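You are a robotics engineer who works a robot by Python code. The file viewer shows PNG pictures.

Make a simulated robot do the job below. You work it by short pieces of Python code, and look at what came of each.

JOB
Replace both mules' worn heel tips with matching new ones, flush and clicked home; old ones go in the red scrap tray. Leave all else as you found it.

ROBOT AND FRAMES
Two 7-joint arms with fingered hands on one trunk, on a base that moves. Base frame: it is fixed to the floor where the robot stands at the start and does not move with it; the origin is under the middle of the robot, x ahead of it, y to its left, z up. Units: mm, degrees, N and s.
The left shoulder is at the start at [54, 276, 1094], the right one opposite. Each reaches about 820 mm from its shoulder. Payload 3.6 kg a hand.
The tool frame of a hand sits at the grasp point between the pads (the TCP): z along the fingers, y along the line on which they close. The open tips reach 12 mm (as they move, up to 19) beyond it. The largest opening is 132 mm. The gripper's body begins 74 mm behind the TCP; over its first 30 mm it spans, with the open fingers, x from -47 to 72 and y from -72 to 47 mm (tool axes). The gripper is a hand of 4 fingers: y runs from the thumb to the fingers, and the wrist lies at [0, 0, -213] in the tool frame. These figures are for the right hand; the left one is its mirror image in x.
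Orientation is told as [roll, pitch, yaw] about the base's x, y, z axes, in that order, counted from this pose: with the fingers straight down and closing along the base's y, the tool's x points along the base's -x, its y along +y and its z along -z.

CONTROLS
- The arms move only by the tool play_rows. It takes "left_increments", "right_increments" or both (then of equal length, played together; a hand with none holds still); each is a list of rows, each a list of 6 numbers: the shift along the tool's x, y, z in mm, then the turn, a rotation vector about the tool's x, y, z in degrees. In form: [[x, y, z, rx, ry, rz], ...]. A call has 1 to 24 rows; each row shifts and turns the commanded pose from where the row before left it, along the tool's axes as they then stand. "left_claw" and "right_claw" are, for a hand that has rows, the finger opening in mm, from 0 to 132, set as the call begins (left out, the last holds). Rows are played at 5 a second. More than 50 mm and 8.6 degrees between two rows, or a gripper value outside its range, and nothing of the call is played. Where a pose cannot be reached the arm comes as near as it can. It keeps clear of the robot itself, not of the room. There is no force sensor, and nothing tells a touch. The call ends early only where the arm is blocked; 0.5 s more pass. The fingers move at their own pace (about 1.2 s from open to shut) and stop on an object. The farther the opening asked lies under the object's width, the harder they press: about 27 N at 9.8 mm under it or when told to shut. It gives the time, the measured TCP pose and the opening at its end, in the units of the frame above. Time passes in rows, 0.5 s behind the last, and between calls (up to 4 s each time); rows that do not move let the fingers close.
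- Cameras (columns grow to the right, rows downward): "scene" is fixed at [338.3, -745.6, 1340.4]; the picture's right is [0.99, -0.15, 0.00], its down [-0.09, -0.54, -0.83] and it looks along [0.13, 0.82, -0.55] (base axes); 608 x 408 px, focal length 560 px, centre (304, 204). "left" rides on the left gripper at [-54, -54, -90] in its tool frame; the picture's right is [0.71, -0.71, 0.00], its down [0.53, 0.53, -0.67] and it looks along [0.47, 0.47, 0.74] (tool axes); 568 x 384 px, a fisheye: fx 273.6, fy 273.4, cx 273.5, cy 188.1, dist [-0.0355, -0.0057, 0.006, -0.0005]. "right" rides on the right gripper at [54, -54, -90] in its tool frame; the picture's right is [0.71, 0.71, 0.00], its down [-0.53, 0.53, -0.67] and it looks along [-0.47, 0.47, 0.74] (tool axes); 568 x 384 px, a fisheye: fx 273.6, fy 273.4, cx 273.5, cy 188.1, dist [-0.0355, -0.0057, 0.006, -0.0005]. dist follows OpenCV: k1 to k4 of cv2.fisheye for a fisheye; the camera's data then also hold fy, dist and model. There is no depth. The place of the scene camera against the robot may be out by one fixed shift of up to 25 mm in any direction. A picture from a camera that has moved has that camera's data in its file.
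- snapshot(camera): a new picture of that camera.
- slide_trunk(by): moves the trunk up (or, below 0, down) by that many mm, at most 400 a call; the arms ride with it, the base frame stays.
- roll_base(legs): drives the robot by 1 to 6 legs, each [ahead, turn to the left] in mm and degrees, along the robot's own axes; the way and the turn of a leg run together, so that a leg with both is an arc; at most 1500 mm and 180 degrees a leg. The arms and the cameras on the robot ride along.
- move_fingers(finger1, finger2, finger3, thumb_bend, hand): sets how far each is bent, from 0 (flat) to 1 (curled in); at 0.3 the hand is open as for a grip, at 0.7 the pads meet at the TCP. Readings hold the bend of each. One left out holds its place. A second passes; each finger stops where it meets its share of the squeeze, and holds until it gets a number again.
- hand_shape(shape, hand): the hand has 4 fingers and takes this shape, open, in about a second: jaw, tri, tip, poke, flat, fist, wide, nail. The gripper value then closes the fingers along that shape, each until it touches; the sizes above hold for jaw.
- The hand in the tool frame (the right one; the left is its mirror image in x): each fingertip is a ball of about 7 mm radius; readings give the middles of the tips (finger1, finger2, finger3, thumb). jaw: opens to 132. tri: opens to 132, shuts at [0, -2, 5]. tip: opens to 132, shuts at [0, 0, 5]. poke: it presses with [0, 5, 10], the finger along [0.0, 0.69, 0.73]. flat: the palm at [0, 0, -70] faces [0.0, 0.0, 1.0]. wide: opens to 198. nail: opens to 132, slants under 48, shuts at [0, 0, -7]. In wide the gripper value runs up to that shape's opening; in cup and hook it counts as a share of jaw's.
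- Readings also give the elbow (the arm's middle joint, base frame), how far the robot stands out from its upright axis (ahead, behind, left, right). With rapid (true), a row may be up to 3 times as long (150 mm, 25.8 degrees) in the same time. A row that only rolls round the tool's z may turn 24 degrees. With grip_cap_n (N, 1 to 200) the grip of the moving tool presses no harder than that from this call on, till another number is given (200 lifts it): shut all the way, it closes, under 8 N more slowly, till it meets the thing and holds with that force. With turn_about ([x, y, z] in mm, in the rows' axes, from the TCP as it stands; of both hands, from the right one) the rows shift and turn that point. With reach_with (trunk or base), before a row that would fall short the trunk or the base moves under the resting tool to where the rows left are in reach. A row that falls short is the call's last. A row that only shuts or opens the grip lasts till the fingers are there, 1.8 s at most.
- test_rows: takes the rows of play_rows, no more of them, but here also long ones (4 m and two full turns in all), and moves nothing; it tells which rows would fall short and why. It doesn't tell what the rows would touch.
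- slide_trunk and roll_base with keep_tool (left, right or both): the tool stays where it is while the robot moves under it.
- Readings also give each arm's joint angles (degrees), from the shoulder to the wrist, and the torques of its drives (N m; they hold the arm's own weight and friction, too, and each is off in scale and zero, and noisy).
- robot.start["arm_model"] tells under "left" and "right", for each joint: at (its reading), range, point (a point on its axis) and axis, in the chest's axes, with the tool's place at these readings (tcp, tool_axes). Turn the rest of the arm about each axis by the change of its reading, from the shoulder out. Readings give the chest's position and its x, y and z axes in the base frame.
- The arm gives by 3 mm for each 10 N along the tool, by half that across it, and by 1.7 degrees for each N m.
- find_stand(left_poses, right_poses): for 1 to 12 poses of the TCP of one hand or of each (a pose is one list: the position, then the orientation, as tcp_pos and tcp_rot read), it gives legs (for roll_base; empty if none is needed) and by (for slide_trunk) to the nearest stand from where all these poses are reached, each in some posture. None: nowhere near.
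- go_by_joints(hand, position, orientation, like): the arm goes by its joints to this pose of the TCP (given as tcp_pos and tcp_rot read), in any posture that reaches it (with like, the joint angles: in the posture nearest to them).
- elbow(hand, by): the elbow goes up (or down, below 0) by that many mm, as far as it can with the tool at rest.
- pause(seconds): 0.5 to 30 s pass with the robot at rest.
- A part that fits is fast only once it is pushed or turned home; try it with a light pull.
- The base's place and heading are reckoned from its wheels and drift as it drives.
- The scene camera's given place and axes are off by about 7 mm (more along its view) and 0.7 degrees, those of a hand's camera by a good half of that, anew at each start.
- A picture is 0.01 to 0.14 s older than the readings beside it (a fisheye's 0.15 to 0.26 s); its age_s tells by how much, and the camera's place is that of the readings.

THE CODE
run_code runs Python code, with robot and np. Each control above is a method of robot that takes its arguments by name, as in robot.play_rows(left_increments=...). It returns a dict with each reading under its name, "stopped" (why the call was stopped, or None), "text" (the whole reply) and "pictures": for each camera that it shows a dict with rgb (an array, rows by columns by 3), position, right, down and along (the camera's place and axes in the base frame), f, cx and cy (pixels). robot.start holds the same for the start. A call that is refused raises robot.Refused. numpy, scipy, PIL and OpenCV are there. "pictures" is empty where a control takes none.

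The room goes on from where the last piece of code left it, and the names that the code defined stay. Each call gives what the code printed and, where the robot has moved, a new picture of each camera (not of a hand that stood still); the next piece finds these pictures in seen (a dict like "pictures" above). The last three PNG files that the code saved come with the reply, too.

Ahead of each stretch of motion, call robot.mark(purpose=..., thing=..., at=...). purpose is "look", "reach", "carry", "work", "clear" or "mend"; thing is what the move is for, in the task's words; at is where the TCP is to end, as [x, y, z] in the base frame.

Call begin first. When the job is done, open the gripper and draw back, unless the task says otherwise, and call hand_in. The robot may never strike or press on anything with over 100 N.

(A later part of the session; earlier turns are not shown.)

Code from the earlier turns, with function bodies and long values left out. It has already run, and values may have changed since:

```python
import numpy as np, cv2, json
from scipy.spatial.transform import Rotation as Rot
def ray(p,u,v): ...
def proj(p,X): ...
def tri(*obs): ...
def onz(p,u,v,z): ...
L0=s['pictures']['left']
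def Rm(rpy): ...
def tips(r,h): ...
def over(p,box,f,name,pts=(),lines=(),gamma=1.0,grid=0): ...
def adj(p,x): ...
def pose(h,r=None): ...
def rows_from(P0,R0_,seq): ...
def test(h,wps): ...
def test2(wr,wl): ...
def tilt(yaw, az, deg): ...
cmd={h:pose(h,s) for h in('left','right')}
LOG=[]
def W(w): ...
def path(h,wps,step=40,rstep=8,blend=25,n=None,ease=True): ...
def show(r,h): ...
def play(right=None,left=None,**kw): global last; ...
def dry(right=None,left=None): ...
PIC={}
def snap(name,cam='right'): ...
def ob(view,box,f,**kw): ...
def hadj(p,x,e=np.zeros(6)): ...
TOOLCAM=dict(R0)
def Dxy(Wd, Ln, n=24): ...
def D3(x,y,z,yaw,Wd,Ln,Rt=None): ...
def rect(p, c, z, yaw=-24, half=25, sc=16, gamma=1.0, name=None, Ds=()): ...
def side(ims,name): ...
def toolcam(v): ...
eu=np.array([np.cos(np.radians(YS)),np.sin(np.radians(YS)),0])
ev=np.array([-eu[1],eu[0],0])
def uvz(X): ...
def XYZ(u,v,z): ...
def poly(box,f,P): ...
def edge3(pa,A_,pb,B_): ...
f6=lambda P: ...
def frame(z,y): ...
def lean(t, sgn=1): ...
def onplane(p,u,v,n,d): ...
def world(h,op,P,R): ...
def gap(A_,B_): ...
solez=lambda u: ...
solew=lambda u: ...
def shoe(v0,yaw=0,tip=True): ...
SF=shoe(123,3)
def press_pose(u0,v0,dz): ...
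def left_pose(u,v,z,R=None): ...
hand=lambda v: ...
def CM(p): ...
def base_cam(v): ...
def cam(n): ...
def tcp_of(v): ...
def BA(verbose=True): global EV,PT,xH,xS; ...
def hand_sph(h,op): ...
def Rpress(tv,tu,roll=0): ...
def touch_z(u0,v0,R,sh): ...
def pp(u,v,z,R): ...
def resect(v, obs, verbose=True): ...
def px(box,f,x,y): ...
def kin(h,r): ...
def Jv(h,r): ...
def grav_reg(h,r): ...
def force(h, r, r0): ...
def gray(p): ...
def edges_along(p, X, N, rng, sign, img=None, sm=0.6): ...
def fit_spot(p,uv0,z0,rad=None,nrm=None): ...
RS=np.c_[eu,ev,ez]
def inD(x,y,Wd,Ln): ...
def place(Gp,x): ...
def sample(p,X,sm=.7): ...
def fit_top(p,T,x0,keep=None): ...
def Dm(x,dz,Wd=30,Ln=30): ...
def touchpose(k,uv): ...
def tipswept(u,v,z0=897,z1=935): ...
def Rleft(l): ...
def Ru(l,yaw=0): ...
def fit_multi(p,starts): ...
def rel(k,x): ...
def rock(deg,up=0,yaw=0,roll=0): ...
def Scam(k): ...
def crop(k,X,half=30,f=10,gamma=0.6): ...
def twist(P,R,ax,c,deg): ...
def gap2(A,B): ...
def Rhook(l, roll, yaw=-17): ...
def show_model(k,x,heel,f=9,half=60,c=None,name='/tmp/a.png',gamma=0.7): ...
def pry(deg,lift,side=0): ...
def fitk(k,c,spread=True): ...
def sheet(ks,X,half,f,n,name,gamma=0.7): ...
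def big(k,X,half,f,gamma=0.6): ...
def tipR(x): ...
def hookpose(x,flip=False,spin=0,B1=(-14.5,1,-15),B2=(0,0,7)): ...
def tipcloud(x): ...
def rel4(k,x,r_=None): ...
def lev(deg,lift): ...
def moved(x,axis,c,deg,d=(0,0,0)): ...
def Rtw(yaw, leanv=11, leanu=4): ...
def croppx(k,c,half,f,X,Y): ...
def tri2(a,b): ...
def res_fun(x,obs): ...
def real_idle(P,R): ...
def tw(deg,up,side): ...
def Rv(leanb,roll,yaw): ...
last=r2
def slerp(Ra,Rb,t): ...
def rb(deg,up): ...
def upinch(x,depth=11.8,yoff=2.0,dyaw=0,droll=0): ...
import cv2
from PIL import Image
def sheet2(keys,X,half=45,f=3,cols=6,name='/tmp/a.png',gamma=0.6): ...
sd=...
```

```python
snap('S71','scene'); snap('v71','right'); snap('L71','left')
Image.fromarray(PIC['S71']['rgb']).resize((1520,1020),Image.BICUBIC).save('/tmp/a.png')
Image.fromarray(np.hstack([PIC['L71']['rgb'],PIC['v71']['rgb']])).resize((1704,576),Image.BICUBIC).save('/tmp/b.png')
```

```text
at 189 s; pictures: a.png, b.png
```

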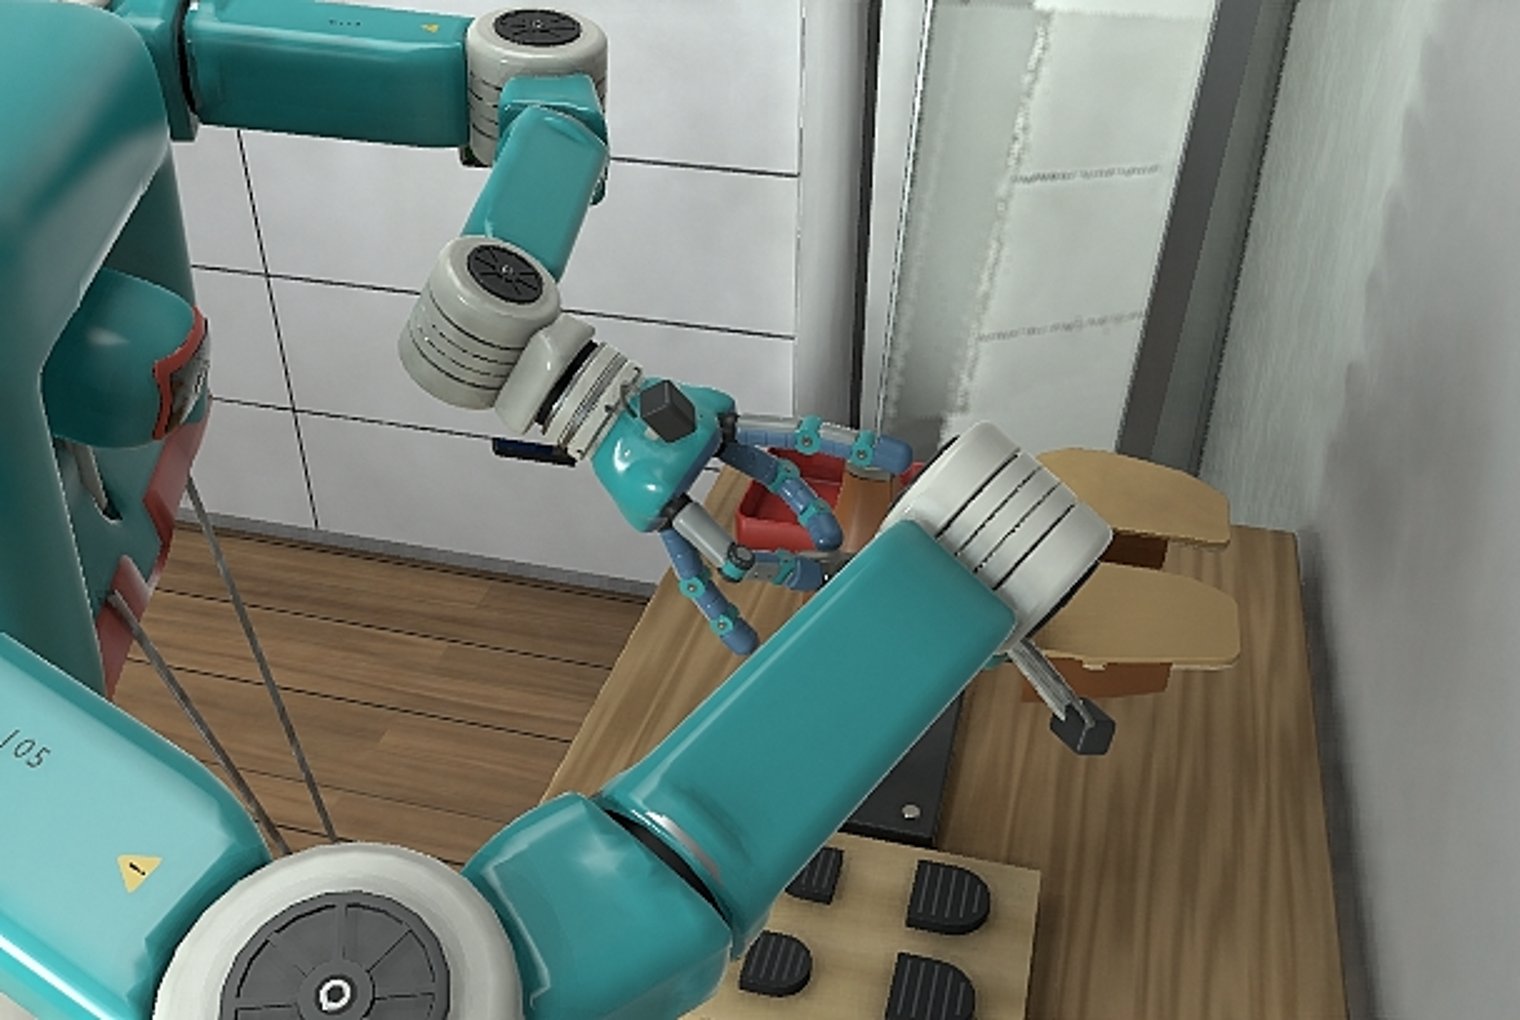

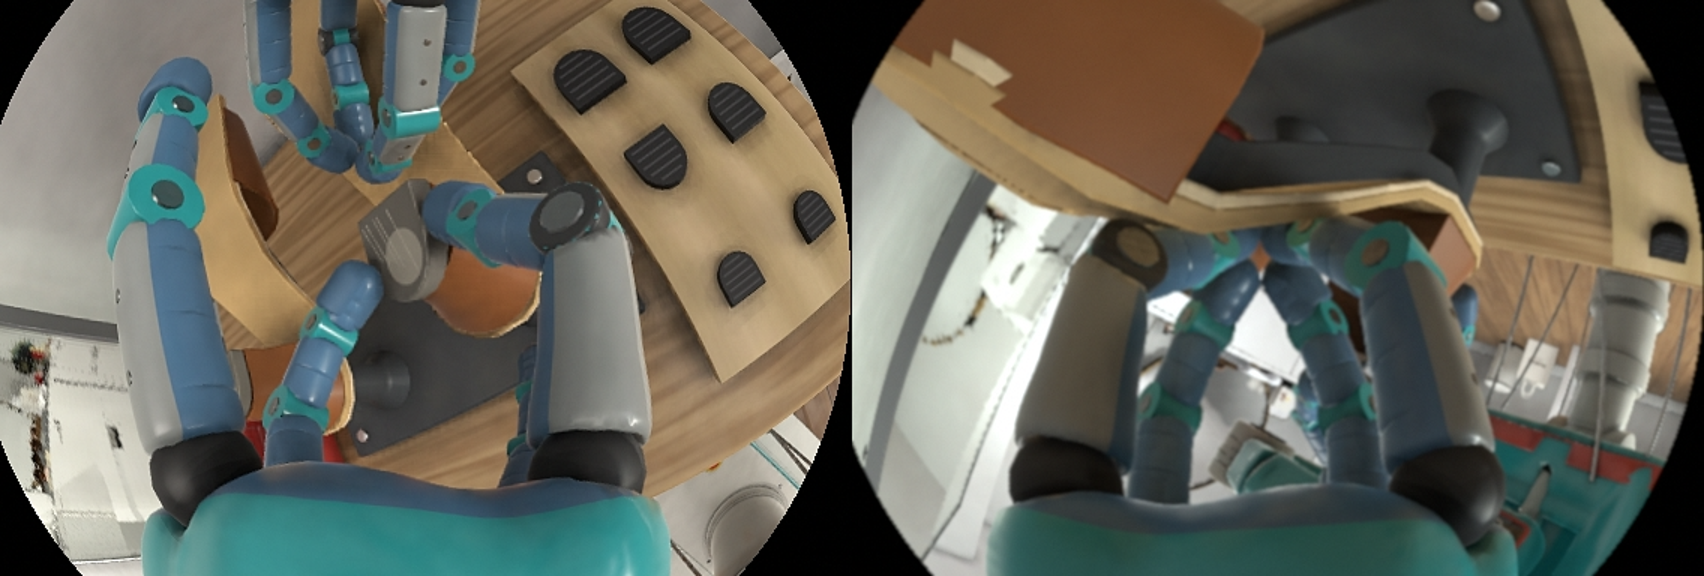

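```python
for i,r in enumerate(LOG):
    if 'left_shape' in r:
        print(i,r['clock'],r['left_shape'],r['left_opening'],r['left_bend'],[ (round(np.hypot(t[0],t[1])),round(t[2])) for t in r['left_fingertips']], '| R',r['right_shape'],r['right_opening'])
```

```text
73, 5), (73, 5), (73, 5), (73, 6)] | R jaw 47.1
3 6.1 jaw 131.7 [0.3, 0.3, 0.3, 0.3] [(73, 5), (73, 5), (73, 5), (73, 6)] | R jaw 48.2
4 7.3 jaw 131.7 [0.3, 0.3, 0.3, 0.3] [(73, 5), (73, 5), (73, 5), (73, 6)] | R jaw 32.4
5 9.0 jaw 131.7 [0.3, 0.3, 0.3, 0.3] [(73, 5), (73, 5), (73, 5), (73, 6)] | R jaw 32.5
6 10.5 jaw 131.7 [0.3, 0.3, 0.3, 0.3] [(73, 5), (73, 5), (73, 5), (73, 6)] | R jaw 33.0
7 12.6 jaw 131.7 [0.3, 0.3, 0.3, 0.3] [(73, 5), (73, 5), (73, 5), (73, 6)] | R jaw 46.5
8 15.8 jaw 55.3 [0.53, 0.53, 0.53, 0.53] [(36, 4), (34, 6), (36, 5), (34, 5)] | R jaw 6.0
9 17.3 jaw 55.3 [0.53, 0.53, 0.53, 0.53] [(36, 4), (34, 6), (36, 5), (34, 5)] | R jaw 6.9
10 18.4 jaw 55.3 [0.53, 0.53, 0.53, 0.53] [(36, 4), (34, 6), (36, 5), (34, 5)] | R jaw 6.1
11 21.3 fingers 22.1 [0.53, 0.58, 0.49, 0.67] [(36, 4), (26, 6), (41, 5), (13, 6)] | R jaw 6.6
12 22.9 fingers 21.8 [0.53, 0.58, 0.49, 0.67] [(36, 4), (27, 7), (41, 5), (13, 6)] | R jaw 6.7
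13 24.0 fingers 21.7 [0.53, 0.58, 0.49, 0.67] [(36, 4), (27, 7), (41, 5), (11, 6)] | R jaw 6.7
14 26.7 jaw 60.0 [0.52, 0.52, 0.52, 0.52] [(38, 5), (37, 5), (38, 4), (38, 6)] | R jaw 5.8
15 29.9 tip 43.0 [0.07, 0.57, 0.07, 0.57] [(93, -6), (28, 5), (93, -7), (29, 4)] | R jaw 6.5
16 31.1 tip 43.0 [0.09, 0.57, 0.11, 0.57] [(93, -5), (28, 5), (90, -4), (29, 4)] | R jaw 6.4
17 32.2 tip 28.2 [0.15, 0.63, 0.12, 0.61] [(89, -2), (18, 5), (90, -4), (20, 3)] | R jaw 5.2
18 34.1 tip 15.1 [0.27, 0.75, 0.23, 0.82] [(76, 4), (2, -4), (80, 2), (7, 0)] | R jaw 6.4
19 36.7 tip 45.6 [0.05, 0.56, 0.06, 0.56] [(96, -10), (30, 6), (96, -10), (29, 5)] | R jaw 5.9
20 37.3 tip 45.6 [0.05, 0.56, 0.06, 0.56] [(96, -10), (30, 6), (96, -10), (29, 5)] | R jaw 6.0
21 38.8 tip 27.0 [0.14, 0.62, 0.13, 0.62] [(89, -4), (20, 5), (90, -4), (18, 5)] | R jaw 6.1
22 40.1 tip 27.0 [0.28, 0.62, 0.26, 0.62] [(75, 4), (20, 5), (78, 3), (18, 5)] | R jaw 6.2
23 41.2 fingers 79.5 [0.1, 0.62, 0.07, 0.62] [(92, -6), (20, 5), (93, -7), (18, 5)] | R jaw 5.0
24 42.7 fingers 79.5 [0.1, 0.62, 0.07, 0.62] [(92, -6), (20, 5), (94, -8), (18, 5)] | R jaw 5.4
25 44.8 fingers 77.3 [0.1, 0.75, 0.06, 0.67] [(92, -6), (3, -4), (95, -8), (4, -2)] | R jaw 5.0
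26 47.2 tip 44.7 [0.05, 0.57, 0.06, 0.57] [(96, -9), (28, 5), (95, -8), (29, 5)] | R jaw 4.9
27 47.9 tip 44.7 [0.05, 0.57, 0.06, 0.57] [(96, -9), (28, 5), (95, -8), (29, 5)] | R jaw 4.9
28 49.4 tip 28.9 [0.13, 0.62, 0.14, 0.62] [(89, -3), (21, 4), (88, -2), (18, 4)] | R jaw 4.9
29 50.3 fingers 79.8 [0.1, 0.62, 0.11, 0.62] [(92, -6), (21, 4), (92, -7), (18, 4)] | R jaw 5.3
30 51.8 fingers 79.7 [0.1, 0.63, 0.11, 0.62] [(92, -6), (19, 4), (92, -7), (18, 4)] | R jaw 4.9
31 53.3 fingers 77.5 [0.1, 0.76, 0.11, 0.67] [(92, -6), (2, -5), (92, -7), (6, -2)] | R jaw 4.3
32 56.2 tip 45.1 [0.05, 0.56, 0.06, 0.56] [(96, -9), (30, 5), (97, -9), (29, 5)] | R jaw 5.6
33 58.6 tip 45.1 [0.05, 0.56, 0.06, 0.56] [(96, -9), (30, 5), (97, -9), (29, 5)] | R jaw 6.4
34 59.5 tip 45.1 [0.05, 0.56, 0.06, 0.56] [(96, -9), (30, 5), (97, -9), (29, 5)] | R jaw 5.1
35 61.2 tip 28.6 [0.15, 0.66, 0.15, 0.62] [(87, -2), (15, 3), (88, -3), (17, 3)] | R jaw 5.9
36 62.9 tip 25.1 [0.27, 0.67, 0.24, 0.62] [(75, 4), (13, 4), (79, 2), (17, 4)] | R jaw 5.5
37 64.4 tip 24.6 [0.28, 0.67, 0.26, 0.62] [(75, 4), (13, 4), (77, 4), (17, 4)] | R jaw 5.9
38 66.6 tip 43.6 [0.11, 0.57, 0.07, 0.56] [(90, -4), (29, 6), (94, -8), (28, 5)] | R jaw 5.4
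39 76.6 tip 45.2 [0.11, 0.56, 0.07, 0.56] [(90, -4), (29, 6), (94, -8), (30, 5)] | R jaw 6.0
40 78.1 tip 45.2 [0.11, 0.56, 0.07, 0.56] [(90, -4), (29, 6), (94, -8), (30, 5)] | R jaw 6.0
41 79.8 tip 27.6 [0.13, 0.63, 0.14, 0.61] [(90, -3), (18, 4), (89, -2), (22, 5)] | R jaw 4.9
42 83.2 tip 0.0 [0.28, 0.71, 0.27, 0.7] [(76, 4), (3, 6), (77, 4), (5, 6)] | R jaw 5.3
43 92.3 tip 46.7 [0.06, 0.56, 0.06, 0.56] [(96, -9), (29, 6), (95, -8), (30, 5)] | R jaw 6.1
44 93.8 tip 46.7 [0.06, 0.56, 0.06, 0.56] [(96, -9), (29, 6), (95, -8), (30, 5)] | R jaw 6.0
45 95.5 tip 29.9 [0.16, 0.63, 0.15, 0.61] [(87, -2), (19, 4), (86, -1), (20, 3)] | R jaw 5.7
46 96.6 tip 29.6 [0.27, 0.63, 0.25, 0.61] [(76, 4), (19, 4), (78, 2), (20, 3)] | R jaw 6.2
47 97.8 tip 27.2 [0.27, 0.63, 0.28, 0.62] [(76, 4), (18, 5), (76, 4), (16, 3)] | R jaw 5.7
48 99.5 tip 46.9 [0.05, 0.56, 0.08, 0.56] [(96, -9), (30, 5), (93, -7), (30, 5)] | R jaw 6.2
49 101.2 tip 46.9 [0.05, 0.56, 0.08, 0.56] [(96, -9), (30, 5), (93, -7), (30, 5)] | R jaw 6.1
50 102.9 tip 46.9 [0.05, 0.56, 0.08, 0.56] [(96, -9), (30, 5), (93, -7), (30, 5)] | R jaw 5.8
51 104.8 tip 27.6 [0.14, 0.64, 0.17, 0.62] [(88, -4), (18, 4), (84, 0), (18, 3)] | R jaw 5.1
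52 106.2 fingers 31.5 [0.47, 0.64, 0.33, 0.62] [(42, 11), (18, 4), (66, 10), (19, 4)] | R jaw 5.7
53 107.5 fingers 31.4 [0.47, 0.63, 0.33, 0.62] [(42, 11), (18, 3), (66, 10), (19, 4)] | R jaw 5.4
54 108.7 fingers 31.2 [0.47, 0.62, 0.33, 0.62] [(42, 11), (20, 6), (66, 10), (18, 4)] | R jaw 5.8
55 109.5 fingers 19.2 [0.56, 0.62, 0.33, 0.62] [(29, 6), (20, 6), (66, 10), (18, 4)] | R jaw 5.2
56 110.6 fingers 15.1 [0.59, 0.62, 0.33, 0.62] [(24, 6), (20, 6), (66, 10), (18, 4)] | R jaw 5.5
57 112.9 fingers 10.6 [0.6, 0.77, 0.33, 0.65] [(24, 6), (0, -5), (66, 10), (7, -1)] | R jaw 6.3
58 115.3 fingers 10.6 [0.6, 0.77, 0.34, 0.65] [(24, 6), (0, -5), (65, 8), (7, -1)] | R jaw 5.2
59 116.7 fingers 28.2 [0.58, 0.54, 0.5, 0.54] [(27, 6), (32, 5), (38, 7), (35, 7)] | R jaw 5.7
60 117.9 fingers 28.2 [0.58, 0.54, 0.54, 0.54] [(27, 6), (33, 5), (33, 6), (35, 7)] | R jaw 5.7
61 119.2 fingers 8.5 [0.59, 0.58, 0.63, 0.68] [(20, 11), (24, 8), (16, 9), (12, 6)] | R jaw 5.4
62 120.7 fingers 11.2 [0.58, 0.57, 0.61, 0.68] [(22, 12), (25, 9), (19, 9), (14, 7)] | R jaw 4.5
63 122.2 fingers 32.7 [0.55, 0.52, 0.54, 0.51] [(30, 6), (36, 4), (33, 5), (36, 6)] | R jaw 5.8
64 123.4 fingers 31.9 [0.56, 0.52, 0.54, 0.51] [(29, 4), (37, 5), (33, 5), (36, 6)] | R jaw 5.8
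65 126.8 fingers 31.9 [0.56, 0.52, 0.54, 0.51] [(29, 4), (37, 5), (33, 5), (36, 6)] | R jaw 4.4
66 128.6 tip 28.1 [0.05, 0.75, 0.06, 0.6] [(97, -10), (5, -5), (96, -9), (23, 5)] | R jaw 6.7
67 129.6 tip 33.7 [0.05, 0.59, 0.06, 0.6] [(97, -10), (24, 7), (96, -9), (23, 5)] | R jaw 5.8
68 130.8 tip 33.7 [0.05, 0.59, 0.05, 0.6] [(97, -10), (24, 7), (96, -9), (23, 5)] | R jaw 5.0
69 133.6 tip 5.3 [0.11, 0.67, 0.11, 0.69] [(91, -6), (11, 5), (91, -5), (11, 7)] | R jaw 5.5
70 135.2 tip 5.5 [0.22, 0.72, 0.22, 0.69] [(82, 1), (6, 2), (81, 1), (15, 9)] | R jaw 5.8
71 136.7 tip 3.6 [0.26, 0.75, 0.27, 0.7] [(77, 3), (0, -1), (77, 3), (8, 5)] | R jaw 5.2
72 138.1 tip 40.5 [0.05, 0.58, 0.06, 0.57] [(96, -10), (27, 4), (96, -8), (27, 6)] | R jaw 5.8
73 139.7 tip 40.5 [0.05, 0.58, 0.06, 0.57] [(96, -10), (27, 4), (96, -8), (27, 6)] | R jaw 5.7
74 142.4 tip 45.9 [0.05, 0.56, 0.06, 0.55] [(96, -10), (29, 4), (96, -8), (30, 5)] | R jaw 5.2
75 157.4 tip 45.9 [0.05, 0.56, 0.06, 0.55] [(96, -10), (29, 4), (96, -8), (30, 5)] | R jaw 6.1
76 159.4 tip 45.9 [0.05, 0.56, 0.06, 0.55] [(96, -10), (29, 4), (96, -8), (30, 5)] | R jaw 6.0
77 160.9 tip 27.6 [0.08, 0.61, 0.09, 0.63] [(94, -8), (22, 5), (95, -8), (17, 5)] | R jaw 4.3
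78 162.2 fingers 30.0 [0.48, 0.61, 0.37, 0.63] [(42, 11), (21, 5), (62, 6), (16, 4)] | R jaw 6.8
79 164.1 fingers 16.6 [0.57, 0.62, 0.42, 0.63] [(27, 5), (21, 5), (53, 6), (15, 3)] | R jaw 5.5
80 165.8 fingers 14.1 [0.57, 0.73, 0.41, 0.66] [(27, 5), (6, -2), (54, 5), (3, -3)] | R jaw 5.5
81 167.4 fingers 14.1 [0.57, 0.74, 0.42, 0.66] [(27, 5), (4, -4), (53, 8), (4, -4)] | R jaw 6.4
82 168.7 fingers 32.1 [0.55, 0.59, 0.35, 0.53] [(33, 5), (27, 1), (65, 6), (35, 4)] | R jaw 6.1
83 180.4 fingers 32.1 [0.55, 0.54, 0.34, 0.53] [(33, 5), (33, 5), (66, 5), (35, 4)] | R jaw 5.2
84 182.5 tip 47.3 [0.06, 0.56, 0.08, 0.56] [(96, -9), (29, 5), (92, -6), (30, 5)] | R jaw 5.3
85 184.4 tip 47.3 [0.06, 0.56, 0.08, 0.56] [(96, -9), (29, 5), (92, -6), (30, 5)] | R jaw 7.1
86 187.8 tip 29.7 [0.23, 0.61, 0.23, 0.6] [(80, 3), (20, 6), (80, 1), (21, 5)] | R jaw 6.3
87 189.1 tip 29.6 [0.27, 0.64, 0.28, 0.61] [(76, 4), (18, 4), (75, 4), (18, 2)] | R jaw 6.2
at 189 s; pictures: none, as the robot has not moved
```

```python
def sph_tip(h,op,claw):
    # pinch shape: finger2 and thumb at op, idle fingers by the claw value
    ri=np.interp(claw,[0,10,20,30,45],[75,80,86,91,96]); oi=2*(ri-7)
    return [oi,op,oi,op]
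def RL(lean_,yaw,roll=0): return Rv(lean_,roll,yaw)
def RRt(elev,yaw,roll=0):
    # right hand from the near side, closing along u, thumb to the front
    z=np.array([0,np.cos(np.radians(elev)),-np.sin(np.radians(elev))]); y=np.array([-1.,0,0])
    R=np.c_[np.cross(y,z),y,z]
    return RS@Rot.from_euler('z',yaw,degrees=True).as_matrix()@Rot.from_euler('y',-roll,degrees=True).as_matrix()@R
def lastcloud(v0,u0=0):
    Q=[]
    for z in np.arange(770,825,4.):
        for a in np.radians(range(0,360,30)): Q.append([u0+14*np.cos(a),v0+14*np.sin(a),z])
    for z in (822,830,838):
        for u in np.arange(-28,40,3.):
            for v in np.linspace(-solew(u),solew(u),9): Q.append([u+u0,v+v0,z])
    for u in np.arange(-50,70,6.):
        for v in np.arange(-50,180,6.): Q.append([u,v,770])
    return np.c_[[XYZ(*q) for q in Q],np.zeros(len(Q))]
SN=shoe(3,0,False); SN[:,:3]+=2*eu
LC=lastcloud(0)
xt=np.array([-2.5,1.8,910.7,-22.8,-3.6,-13.8])
TC=tipcloud(xt)
print(np.round(Rm([4.8,-46,70]).T@RS,2)); print(np.round(RRt(44,0).T@RS,2))
res=[]
for ll in (60,70,80):
  for ly in (0,-12):
    Rl=RL(ll,ly); Pl=XYZ(3,3,873)-5*Rl[:,2]
    A=world('left',sph_tip('left',35,20),Pl,Rl)
    gl=(gap2(A,LC)[0],gap2(A,TC)[0],gap2(A,SF)[0])
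    for el in (25,35,45):
      for ry in (-12,-5):
        Rr=RRt(el,ry); Pr=XYZ(-3,-3,903)-5*Rr[:,2]
        B=world('right',sph_tip('right',28,14),Pr,Rr)
        idle=np.r_[0:15,30:45]
        print(ll,ly,el,ry,'L-last/tip/far',gl,'R-L',gap2(B,A)[:3],'Ridle-shoe',gap2(B[idle],np.vstack([SN,LC]))[0])
```

```text
[[ 0.05 -0.69 -0.72]
 [-0.99 -0.13  0.06]
 [-0.13  0.71 -0.69]]
[[ 0.   -0.69 -0.72]
 [-1.   -0.    0.  ]
 [ 0.    0.72 -0.69]]
60 0 25 -12 L-last/tip/far (17.8, 18.9, 53.5) R-L (-11.5, 63, 82) Ridle-shoe 8.0
60 0 25 -5 L-last/tip/far (17.8, 18.9, 53.5) R-L (-7.7, 19, 46) Ridle-shoe 7.2
60 0 35 -12 L-last/tip/far (17.8, 18.9, 53.5) R-L (-19.7, 63, 82) Ridle-shoe 19.9
60 0 35 -5 L-last/tip/far (17.8, 18.9, 53.5) R-L (-11.0, 63, 82) Ridle-shoe 18.9
60 0 45 -12 L-last/tip/far (17.8, 18.9, 53.5) R-L (-26.8, 62, 82) Ridle-shoe 31.6
60 0 45 -5 L-last/tip/far (17.8, 18.9, 53.5) R-L (-18.0, 62, 82) Ridle-shoe 30.6
60 -12 25 -12 L-last/tip/far (17.6, 19.8, 42.8) R-L (-5.6, 21, 47) Ridle-shoe 8.0
60 -12 25 -5 L-last/tip/far (17.6, 19.8, 42.8) R-L (-3.1, 21, 47) Ridle-shoe 7.2
60 -12 35 -12 L-last/tip/far (17.6, 19.8, 42.8) R-L (-3.2, 63, 82) Ridle-shoe 19.9
60 -12 35 -5 L-last/tip/far (17.6, 19.8, 42.8) R-L (1.1, 22, 47) Ridle-shoe 18.9
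60 -12 45 -12 L-last/tip/far (17.6, 19.8, 42.8) R-L (-9.9, 62, 82) Ridle-shoe 31.6
60 -12 45 -5 L-last/tip/far (17.6, 19.8, 42.8) R-L (-1.6, 15, 82) Ridle-shoe 30.6
70 0 25 -12 L-last/tip/far (11.5, 20.6, 54.1) R-L (-2.5, 19, 67) Ridle-shoe 8.0
70 0 25 -5 L-last/tip/far (11.5, 20.6, 54.1) R-L (4.3, 19, 46) Ridle-shoe 7.2
70 0 35 -12 L-last/tip/far (11.5, 20.6, 54.1) R-L (-8.9, 62, 82) Ridle-shoe 19.9
70 0 35 -5 L-last/tip/far (11.5, 20.6, 54.1) R-L (0.2, 15, 82) Ridle-shoe 18.9
70 0 45 -12 L-last/tip/far (11.5, 20.6, 54.1) R-L (-10.9, 62, 82) Ridle-shoe 31.6
70 0 45 -5 L-last/tip/far (11.5, 20.6, 54.1) R-L (-3.5, 15, 82) Ridle-shoe 30.6
70 -12 25 -12 L-last/tip/far (12.6, 21.5, 42.4) R-L (5.1, 21, 47) Ridle-shoe 8.0
70 -12 25 -5 L-last/tip/far (12.6, 21.5, 42.4) R-L (6.1, 22, 48) Ridle-shoe 7.2
70 -12 35 -12 L-last/tip/far (12.6, 21.5, 42.4) R-L (5.7, 37, 9) Ridle-shoe 19.9
70 -12 35 -5 L-last/tip/far (12.6, 21.5, 42.4) R-L (5.8, 37, 8) Ridle-shoe 18.9
70 -12 45 -12 L-last/tip/far (12.6, 21.5, 42.4) R-L (1.4, 16, 82) Ridle-shoe 31.6
70 -12 45 -5 L-last/tip/far (12.6, 21.5, 42.4) R-L (5.5, 34, 8) Ridle-shoe 30.6
80 0 25 -12 L-last/tip/far (-1.9, 22.0, 53.9) R-L (4.1, 16, 82) Ridle-shoe 8.0
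80 0 25 -5 L-last/tip/far (-1.9, 22.0, 53.9) R-L (5.8, 38, 12) Ridle-shoe 7.2
80 0 35 -12 L-last/tip/far (-1.9, 22.0, 53.9) R-L (2.4, 16, 82) Ridle-shoe 19.9
80 0 35 -5 L-last/tip/far (-1.9, 22.0, 53.9) R-L (4.2, 37, 12) Ridle-shoe 18.9
80 0 45 -12 L-last/tip/far (-1.9, 22.0, 53.9) R-L (0.2, 22, 2) Ridle-shoe 31.6
80 0 45 -5 L-last/tip/far (-1.9, 22.0, 53.9) R-L (3.9, 34, 12) Ridle-shoe 30.6
80 -12 25 -12 L-last/tip/far (-1.5, 22.7, 41.9) R-L (5.8, 38, 12) Ridle-shoe 8.0
80 -12 25 -5 L-last/tip/far (-1.5, 22.7, 41.9) R-L (5.8, 38, 12) Ridle-shoe 7.2
80 -12 35 -12 L-last/tip/far (-1.5, 22.7, 41.9) R-L (3.9, 37, 12) Ridle-shoe 19.9
80 -12 35 -5 L-last/tip/far (-1.5, 22.7, 41.9) R-L (4.2, 37, 12) Ridle-shoe 18.9
80 -12 45 -12 L-last/tip/far (-1.5, 22.7, 41.9) R-L (3.7, 34, 12) Ridle-shoe 31.6
80 -12 45 -5 L-last/tip/far (-1.5, 22.7, 41.9) R-L (3.9, 34, 12) Ridle-shoe 30.6
at 189 s; pictures: none, as the robot has not moved
```

```python
print(np.round(uvz(cmd['left'][0]),1), np.round(RS.T@cmd['left'][1],2))
Pm,Rm_=pose('left'); print(np.round(uvz(Pm+5*Rm_[:,2]),1))
Pr_,Rr_=pose('right')
Bnow=world('right',6,Pr_,Rr_)
for ll,ly in ((70,-12),(72,-12),(74,-12),(72,-16)):
    Rl=RL(ll,ly)
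    sl=[(Pm,Rm_)]*3
    c0=cmd['left']; cmd['left']=(Pm,Rm_)
    sl=sl+path('left',[pp(1,3,874,Rl)],step=10,rstep=4)
    cmd['left']=c0
    ok=dry(left=sl)
    g=[(gap2(world('left',sph_tip('left',56,56),*s),np.vstack([LC,SN]))[0],gap2(world('left',sph_tip('left',56,56),*s),TC)[0],gap2(world('left',sph_tip('left',56,56),*s),SF)[0],gap2(world('left',sph_tip('left',56,56),*s),Bnow)[0]) for s in sl]
    print(ll,ly,ok,len(sl),np.min(g,0))
```

```text
[ -7.1   1.3 910.2] [[-0.52  0.01  0.85]
 [-0.01  1.   -0.02]
 [-0.85 -0.01 -0.52]]
[ -6.3  -1.8 911. ]
left hand would fall short: row 8, 9 (row 8: joint 5 at its end (1 is at the shoulder); short by 8.0 mm and 3.0 degrees; another posture of the arm reaches the last pose; with reach_with the robot looks for a place from which the rows are in reach)
left fingertips at the last pose, as now bent (base frame): [[514.0, -143.0, 946.0], [504.0, -113.0, 874.0], [472.0, -112.0, 804.0], [482.0, -141.0, 875.0]]
70 -12 False 9 [ 9.2 10.7 39.  17. ]
left hand would fall short: row 7, 8, 9 (row 7: joint 5 at its end (1 is at the shoulder); short by 4.0 mm and 2.0 degrees; another posture of the arm reaches the last pose; with reach_with the robot looks for a place from which the rows are in reach)
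left fingertips at the last pose, as now bent (base frame): [[512.0, -141.0, 947.0], [504.0, -113.0, 874.0], [474.0, -113.0, 803.0], [482.0, -141.0, 875.0]]
72 -12 False 9 [ 9.2 10.7 38.9 17. ]
left hand would fall short: row 7, 8, 9 (row 7: joint 5 at its end (1 is at the shoulder); short by 5.0 mm and 2.0 degrees; another posture of the arm reaches the last pose; with reach_with the robot looks for a place from which the rows are in reach)
left fingertips at the last pose, as now bent (base frame): [[510.0, -140.0, 947.0], [504.0, -113.0, 874.0], [477.0, -115.0, 802.0], [482.0, -141.0, 874.0]]
74 -12 False 9 [ 8.  10.7 38.9 17. ]
left hand would fall short: row 8, 9, 10 (row 8: joint 5 at its end (1 is at the shoulder); short by 5.0 mm and 3.0 degrees; another posture of the arm reaches the last pose; with reach_with the robot looks for a place from which the rows are in reach)
left fingertips at the last pose, as now bent (base frame): [[511.0, -142.0, 947.0], [505.0, -113.0, 874.0], [476.0, -112.0, 803.0], [481.0, -140.0, 875.0]]
72 -16 False 10 [ 8.6 10.6 35.3 17. ]
at 189 s; pictures: scene
```

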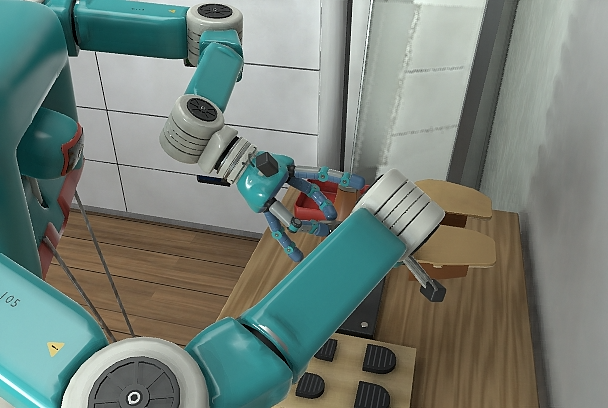

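```python
from scipy.optimize import least_squares
def FK(h,q,r=None):
    r=r or last; m=robot.start['arm_model'][h]
    Rc=np.array(r['chest axes']).T; pc=np.array(r['chest position'],float)
    R=np.eye(3); t=np.zeros(3); J=[]
    for i in range(7):
        a=np.array(m['axis'][i]); p=np.array(m['point'][i])
        J.append(R@p+t)
        Q=Rot.from_rotvec(a/np.linalg.norm(a)*np.radians(q[i]-m['at'][i])).as_matrix()
        t=t+R@(p-Q@p); R=R@Q
    P=R@np.array(m['tcp'])+t; Rt=R@np.array(m['tool_axes']).T
    return Rc@P+pc,Rc@Rt,np.array(J)@Rc.T+pc
P_,R_,J_=FK('left',last['left_joint angles']); print(P_.round(1),pose('left')[0],np.degrees(Rot.from_matrix(R_.T@pose('left')[1]).magnitude()),J_[3].round(1))
def IK(h,P,R,q0,ez_=None,r=None):
    def f(q):
        p,Rr,J=FK(h,q,r); e=np.r_[p-P,200*Rot.from_matrix(Rr@R.T).as_rotvec()]
        return np.r_[e,(J[3][2]-ez_)*0.3] if ez_ is not None else np.r_[e,1e-3*(q-np.array(q0))]
    s=least_squares(f,np.array(q0,float)); return s.x.round(1),round(float(np.linalg.norm(s.fun[:6])),2),FK(h,s.x,r)[2][3].round(0)
Rl=RL(72,-12); Pl=np.array(pp(1,3,874,Rl)[:3])
for ez_ in (1120,1090,1060,1030,1000,970,940,910,880):
    print(ez_,*IK('left',Pl,Rl,last['left_joint angles'],ez_))
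for ez_ in (1120,1090,1060,1030,1000,970,940):
    print('now',ez_,*IK('left',*pose('left'),last['left_joint angles'],ez_))
Rr=RRt(30,-6); Pr=np.array(pp(-3,-3,903,Rr)[:3])
for ez_ in (1020,990,960,930,900,870):
    print('R',ez_,*IK('right',Pr,Rr,last['right_joint angles'],ez_))
print(robot.start['arm_model']['right']['range'])
```

```text
[ 483.9 -127.2  915. ] [ 482.9 -126.6  913.6] 0.12694841509871813 [ 360.2  234.  1061.9]
1120 [ 102.8   14.8 -110.   102.  -177.2   62.7   34.6] 0.0 [ 358.  221. 1120.]
1090 [  96.2   16.9 -103.7  102.2 -178.6   63.    25.8] 0.0 [ 362.  241. 1090.]
1060 [  89.9   18.2  -97.6  102.3 -179.9   63.1   17.7] 0.0 [ 362.  257. 1060.]
1030 [  83.8   18.7  -91.7  102.3 -181.1   63.1    9.9] 0.0 [ 359.  269. 1030.]
1000 [  77.8   18.6  -85.8  102.3 -182.3   62.9    2.2] 0.0 [ 352.  277. 1000.]
970 [  71.8   17.8  -80.   102.2 -183.4   62.5   -5.5] 0.0 [342. 282. 970.]
940 [  65.8   16.3  -74.1  102.1 -184.6   62.   -13.4] 0.0 [328. 284. 940.]
910 [  59.6   14.1  -68.2  102.  -185.7   61.3  -21.9] 0.0 [311. 282. 910.]
880 [  53.1   10.9  -61.9  101.8 -186.9   60.4  -31.1] 0.0 [289. 275. 880.]
now 1120 [ 101.2   15.1  -91.6  101.  -149.6   71.3   13.9] 0.0 [ 358.  220. 1120.]
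now 1090 [  95.3   15.   -86.1  101.  -152.5   74.6    7.8] 0.0 [ 361.  229. 1090.]
now 1060 [  89.6   14.3  -80.8  101.  -155.7   77.4    1.7] 0.0 [ 360.  234. 1060.]
now 1030 [  83.9   13.   -75.6  100.9 -159.1   79.9   -4.4] 0.0 [ 356.  237. 1030.]
now 1000 [  78.4   11.2  -70.5  100.8 -162.8   82.1  -10.8] 0.0 [ 349.  237. 1000.]
now 970 [  72.7    8.8  -65.3  100.6 -166.9   83.9  -17.4] 0.0 [338. 234. 970.]
now 940 [  66.9    5.7  -60.1  100.5 -171.4   85.2  -24.7] 0.0 [324. 228. 940.]
R 1020 [  52.2   67.3  -53.   119.  -101.9   29.6   89.9] 0.0 [ 226. -529. 1020.]
R 990 [  46.    63.3  -44.2  118.7 -102.7   35.9   87.3] 0.0 [ 221. -524.  990.]
R 960 [  40.9   58.5  -36.3  118.5 -104.    42.4   84.9] 0.0 [ 215. -515.  960.]
R 930 [  36.7   53.   -29.2  118.2 -105.8   49.1   82.3] 0.0 [ 210. -502.  930.]
R 900 [  33.3   46.7  -22.5  118.  -107.9   56.3   79.6] 0.0 [ 206. -482.  900.]
R 870 [  30.6   39.2  -15.9  117.8 -110.7   64.3   76.3] 0.0 [ 201. -456.  870.]
[[-66.0, 170.0], [-23.0, 147.0], [-147.0, 147.0], [2.0, 144.0], [-164.0, 164.0], [-115.0, 115.0], [-172.0, 172.0]]
at 189 s; pictures: none, as the robot has not moved
```

```python
for ll in (45,50,55,60):
  for ly in (0,-10,-20):
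   for lr in (0,12):
    Rl=RL(ll,ly,lr); Pl=np.array(pp(1,3,872,Rl)[:3])
    q,e,el_=IK('left',Pl,Rl,last['left_joint angles'],1075)
    A=world('left',sph_tip('left',35,20),Pl,Rl)
    out=[]
    for el,ry in ((22,-5),(30,-5),(30,3),(40,3)):
        Rr=RRt(el,ry); Pr=XYZ(-3,-3,903)-5*Rr[:,2]
        B=world('right',sph_tip('right',28,14),Pr,Rr); out.append(gap2(B,A)[:3])
    print(ll,ly,lr,'q5',q[4],'q6',q[5],'last',gap2(A,LC)[0],'tip',gap2(A,TC)[0],'far',gap2(A,SF)[0],out)
```

```text
45 0 0 q5 -137.7 q6 71.1 last 27.0 tip 17.2 far 52.1 [(-17.7, 21, 46), (-18.3, 19, 45), (-17.4, 21, 46), (-26.5, 63, 82)]
45 0 12 q5 -137.9 q6 60.9 last 22.0 tip 11.1 far 46.0 [(-13.2, 22, 47), (-16.6, 22, 47), (-18.4, 22, 48), (-19.4, 22, 47)]
45 -10 0 q5 -136.4 q6 62.8 last 27.0 tip 17.9 far 44.5 [(-18.3, 21, 47), (-15.4, 21, 47), (-11.8, 22, 47), (-15.5, 63, 82)]
45 -10 12 q5 -133.8 q6 51.8 last 22.0 tip 10.3 far 38.0 [(-17.4, 22, 48), (-20.3, 22, 48), (-16.0, 23, 49), (-15.4, 22, 48)]
45 -20 0 q5 -132.7 q6 54.1 last 27.0 tip 17.2 far 38.9 [(-13.5, 22, 48), (-10.6, 22, 48), (-7.0, 22, 48), (-4.6, 22, 48)]
45 -20 12 q5 -125.8 q6 43.2 last 22.1 tip 9.7 far 32.5 [(-17.7, 23, 49), (-16.3, 23, 49), (-13.8, 23, 49), (-12.3, 23, 49)]
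50 0 0 q5 -144.2 q6 70.9 last 26.2 tip 18.1 far 53.1 [(-17.9, 21, 46), (-15.6, 63, 82), (-11.9, 21, 46), (-19.3, 63, 82)]
50 0 12 q5 -145.7 q6 61.5 last 22.0 tip 12.7 far 47.3 [(-16.8, 21, 47), (-18.1, 21, 47), (-17.5, 22, 48), (-14.5, 22, 47)]
50 -10 0 q5 -144.0 q6 61.6 last 25.9 tip 18.7 far 44.9 [(-14.0, 21, 47), (-10.6, 21, 47), (-7.1, 22, 48), (-7.1, 63, 82)]
50 -10 12 q5 -143.3 q6 51.3 last 22.0 tip 12.0 far 38.8 [(-18.8, 22, 48), (-17.3, 22, 48), (-13.3, 22, 49), (-11.3, 22, 48)]
50 -20 0 q5 -141.3 q6 51.6 last 26.9 tip 18.7 far 38.5 [(-8.9, 22, 48), (-6.1, 22, 48), (-2.4, 22, 48), (-0.0, 22, 48)]
50 -20 12 q5 -136.8 q6 40.8 last 22.1 tip 11.3 far 32.3 [(-14.8, 22, 49), (-12.8, 23, 49), (-10.2, 23, 49), (-8.4, 23, 49)]
55 0 0 q5 -150.8 q6 71.2 last 23.0 tip 19.1 far 53.7 [(-13.6, 19, 46), (-12.1, 63, 82), (-6.3, 21, 47), (-10.5, 63, 82)]
55 0 12 q5 -153.2 q6 63.0 last 22.0 tip 14.5 far 48.6 [(-18.2, 21, 47), (-15.2, 21, 47), (-13.4, 22, 48), (-9.2, 22, 47)]
55 -10 0 q5 -151.9 q6 61.1 last 22.6 tip 19.6 far 45.1 [(-8.9, 21, 47), (-5.3, 21, 47), (-2.6, 22, 48), (1.0, 22, 47)]
55 -10 12 q5 -152.8 q6 51.7 last 22.0 tip 13.7 far 39.5 [(-15.5, 22, 48), (-12.8, 22, 48), (-10.0, 22, 49), (-6.8, 22, 48)]
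55 -20 0 q5 -150.8 q6 49.9 last 23.6 tip 19.8 far 38.0 [(-4.3, 22, 48), (-1.5, 22, 48), (1.6, 23, 49), (4.4, 23, 48)]
55 -20 12 q5 -149.0 q6 39.7 last 22.1 tip 13.0 far 32.3 [(-11.7, 22, 49), (-9.1, 22, 49), (-6.5, 24, 51), (-4.5, 23, 49)]
60 0 0 q5 -157.3 q6 72.1 last 20.1 tip 20.0 far 54.3 [(-7.9, 19, 46), (-6.3, 63, 82), (-1.0, 21, 47), (-2.0, 62, 82)]
60 0 12 q5 -160.4 q6 65.1 last 19.6 tip 16.3 far 49.7 [(-14.5, 21, 47), (-10.3, 21, 47), (-8.9, 22, 48), (-4.0, 22, 47)]
60 -10 0 q5 -160.0 q6 61.4 last 19.7 tip 20.4 far 45.0 [(-3.7, 21, 47), (-0.0, 21, 47), (2.0, 22, 48), (6.2, 22, 48)]
60 -10 12 q5 -162.2 q6 53.3 last 20.8 tip 15.3 far 40.2 [(-11.3, 22, 48), (-8.2, 22, 48), (-6.3, 22, 49), (-2.3, 22, 48)]
60 -20 0 q5 -160.8 q6 49.3 last 20.8 tip 20.9 far 37.4 [(0.1, 22, 49), (3.2, 22, 48), (5.3, 23, 51), (6.7, 36, 6)]
60 -20 12 q5 -161.5 q6 40.2 last 20.6 tip 14.4 far 32.5 [(-8.2, 22, 49), (-5.3, 22, 49), (-3.3, 24, 51), (-1.0, 24, 51)]
at 189 s; pictures: none, as the robot has not moved
```

```python
for ll in (57,60):
  for ly in (-8,-14):
   for lr in (0,-7):
    for zz in (866,862):
        Rl=RL(ll,ly,lr); Pl=np.array(pp(1,3,zz,Rl)[:3])
        q,e,el_=IK('left',Pl,Rl,last['left_joint angles'],1065)
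        A=world('left',sph_tip('left',39,24),Pl,Rl)
        out=[]
        for el,ry in ((25,-8),(32,-8),(40,-8)):
            Rr=RRt(el,ry); Pr=XYZ(-3,-3,903)-5*Rr[:,2]
            B=world('right',sph_tip('right',28,14),Pr,Rr); out.append(gap2(B,A)[:3])
        print(ll,ly,lr,zz,'q5',q[4],'last',gap2(A,LC)[0],'tip',gap2(A,TC)[0],'idle-heel',gap2(A[np.r_[0:15,30:45]],SN)[0],out)
```

```text
57 -8 0 866 q5 -156.1 last 19.2 tip 19.1 idle-heel 34.3 [(-2.3, 21, 46), (-5.2, 63, 82), (-9.6, 62, 82)]
57 -8 0 862 q5 -156.5 last 15.2 tip 15.4 idle-heel 31.1 [(-0.2, 63, 82), (-5.0, 63, 82), (-11.5, 15, 82)]
57 -8 -7 866 q5 -155.9 last 17.9 tip 15.8 idle-heel 34.1 [(-7.4, 63, 82), (-11.7, 62, 82), (-17.0, 62, 82)]
57 -8 -7 862 q5 -156.2 last 13.9 tip 11.9 idle-heel 30.9 [(-7.4, 63, 82), (-12.6, 62, 82), (-16.6, 15, 82)]
57 -14 0 866 q5 -156.3 last 19.1 tip 19.8 idle-heel 33.9 [(0.2, 21, 47), (3.0, 63, 82), (-2.8, 16, 82)]
57 -14 0 862 q5 -156.8 last 15.1 tip 16.1 idle-heel 31.2 [(3.7, 22, 47), (1.9, 16, 82), (-5.9, 16, 82)]
57 -14 -7 866 q5 -156.7 last 17.9 tip 16.1 idle-heel 34.0 [(1.7, 63, 82), (-3.4, 15, 82), (-9.3, 15, 82)]
57 -14 -7 862 q5 -157.1 last 13.9 tip 12.2 idle-heel 30.9 [(0.1, 16, 82), (-6.0, 16, 82), (-10.7, 15, 82)]
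60 -8 0 866 q5 -160.7 last 16.4 tip 18.7 idle-heel 33.7 [(1.3, 21, 46), (-0.4, 63, 82), (-7.0, 15, 82)]
60 -8 0 862 q5 -161.1 last 12.4 tip 15.0 idle-heel 30.7 [(3.7, 63, 82), (-2.4, 16, 82), (-9.2, 16, 82)]
60 -8 -7 866 q5 -160.1 last 17.2 tip 15.8 idle-heel 33.5 [(-2.3, 63, 82), (-7.8, 62, 82), (-11.5, 15, 82)]
60 -8 -7 862 q5 -160.4 last 13.3 tip 11.9 idle-heel 30.6 [(-3.9, 15, 82), (-9.8, 15, 82), (-12.5, 15, 82)]
60 -14 0 866 q5 -161.6 last 16.5 tip 19.4 idle-heel 33.4 [(3.4, 21, 47), (5.8, 16, 82), (-1.3, 16, 82)]
60 -14 0 862 q5 -162.1 last 12.5 tip 15.7 idle-heel 30.7 [(6.9, 22, 47), (2.7, 17, 82), (-3.8, 16, 82)]
60 -14 -7 866 q5 -161.5 last 17.0 tip 16.2 idle-heel 33.4 [(4.4, 16, 82), (-1.3, 16, 82), (-5.4, 16, 82)]
60 -14 -7 862 q5 -161.9 last 13.1 tip 12.3 idle-heel 30.6 [(1.4, 16, 82), (-3.7, 16, 82), (-7.0, 16, 82)]
at 189 s; pictures: none, as the robot has not moved
```

```python
RLh=RL(59.5,-15,0); PLh=np.array(pp(1.5,3,864,RLh)[:3])+np.array([1,1.7,-.6])
Pm,Rm_=pose('left')
c0=cmd['left']; cmd['left']=(Pm+np.array([1,1.7,0]),Rm_)
sl=[cmd['left']]*2+path('left',[[*PLh,RLh]],step=12,rstep=4)
cmd['left']=c0
g=[(gap2(world('left',sph_tip('left',60,60),*s),np.vstack([LC,SN]))[0],gap2(world('left',sph_tip('left',60,60),*s),TC)[0],gap2(world('left',sph_tip('left',60,60),*s),SF)[0],gap2(world('left',sph_tip('left',60,60),*s),Bnow)[0]) for s in sl]
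print(len(sl),np.min(g,0))
if dry(left=sl):
    robot.mark(purpose='mend',thing='near mule heel, to hold it while its jammed old tip is pulled',at=PLh.round(1).tolist())
    r=play(left=sl,left_claw=60)
    rl1=r
    snap('L72','left')
    print(np.round([uvz(t) for t in tips(r,'left')],1))
```

```text
8 [ 7.8 14.6 32.5  9.5]
t 191.4 stopped None
left pos [490.8, -123.5, 866.1] rot [0.5, -59.7, -39.3] open 58.9 cmd [ 493.5 -122.8  865.9]
  tips [[-91.7, -0.4, -6.1], [-0.3, 36.3, 6.6], [94.8, 0.1, -8.4], [-0.7, -37.0, 4.9]] bend [0.08, 0.52, 0.06, 0.52]
  q [85.1, 20.2, -86.4, 101.0, -161.9, 57.9, -4.6] tq [10.96, 2.86, 5.91, 0.72, -0.82, -0.04, 0.0] elbow [367.1, 273.7, 1038.2]
[[ 34.8  -7.  948.3]
 [ 10.3  37.9 863.2]
 [-57.8  18.8 788.5]
 [ -9.7 -32.6 864.1]]
at 191 s; pictures: scene, left
```

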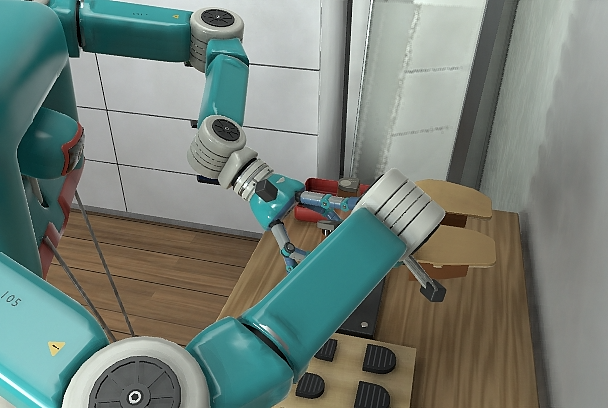

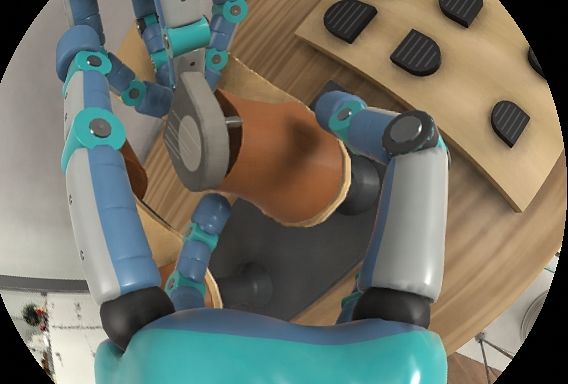

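```python
def overlay(k,sets,c,half=90,f=6,name='/tmp/a.png',gamma=0.7):
    p=Scam(k) if k[0]=='S' else cam(k)
    uv=np.ravel(proj(p,np.array([c]))); x0,y0=int(round(uv[0]))-half,int(round(uv[1]))-half
    im=crop(k,c,half,f,gamma).copy()
    for X,col,cl in sets:
        q=(np.array(proj(p,np.array(X))).reshape(-1,2)-[x0,y0]+0.5)*f
        cv2.polylines(im,[q.round().astype(np.int32)],cl,col,1,cv2.LINE_AA)
    if name: Image.fromarray(im).save(name)
    return im
def heelrings(u,v,yaw=0):
    return [(Dm(np.array([u,v,z,0,0,yaw]),0,Wd=w,Ln=l),(0,255,255),True) for z,w,l in ((897,29,29),(870,37,35),(843,52,48))]
x72,sd=fitk('L72',(-2,2,910))[:2]; print(np.round(x72,1),sd)
overlay('L72',heelrings(2,3)+[(Dm(xt,1.2),(0,255,0),True),(Dm(xt,-6.8),(255,255,0),True)],XYZ(0,0,880),half=105,f=6)
Image.fromarray(crop('L72',XYZ(0,0,903),50,10,0.5)).save('/tmp/b.png')
```

```text
Traceback (most recent call last):
  File "code171", line 12, in <module>
    x72,sd=fitk('L72',(-2,2,910))[:2]; print(np.round(x72,1),sd)
           ~~~~^^^^^^^^^^^^^^^^^^
  File "code113", line 3, in fitk
    p=cam(k); st=[]
  File "code28", line 21, in cam
    def cam(n): return adj(PIC[n],xS) if n.startswith('S') else hadj(base_cam(n),XH[hand(n)],EV.get(n,np.zeros(6)))
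                                                                     ~~~~~~~~^^^
  File "code28", line 18, in base_cam
    C=Rot.from_matrix([CM(p),R@CM(TC[h])]).mean().as_matrix()
                                  ~~^^^
IndexError: only integers, slices (`:`), ellipsis (`...`), numpy.newaxis (`None`) and integer or boolean arrays are valid indices
at 191 s; pictures: none, as the robot has not moved
```

```python
TIPC=TC
print(type(TOOLCAM),type(L0))
TC={'right':TOOLCAM,'left':dict(L0)}
TC['left'].update(position=np.array([-54.,-54,-90]),right=np.array([.7071,-.7071,0]),down=np.array([.5255,.5255,-.6691]),along=np.array([.4731,.4731,.7431]))
print(np.round(fitk('L69',(-2,3,911))[0],1))
overlay('L72',heelrings(2,3)+[(Dm(xt,1.2),(0,255,0),True),(Dm(xt,-6.8),(255,255,0),True)],XYZ(0,0,880),half=105,f=6)
Image.fromarray(crop('L72',XYZ(0,0,903),50,10,0.5)).save('/tmp/b.png')
```

```text
<class 'dict'> <class 'dict'>
[ -3.1   0.6 911.1 -22.9  -5.5 -14.7]
at 191 s; pictures: a.png, b.png
```

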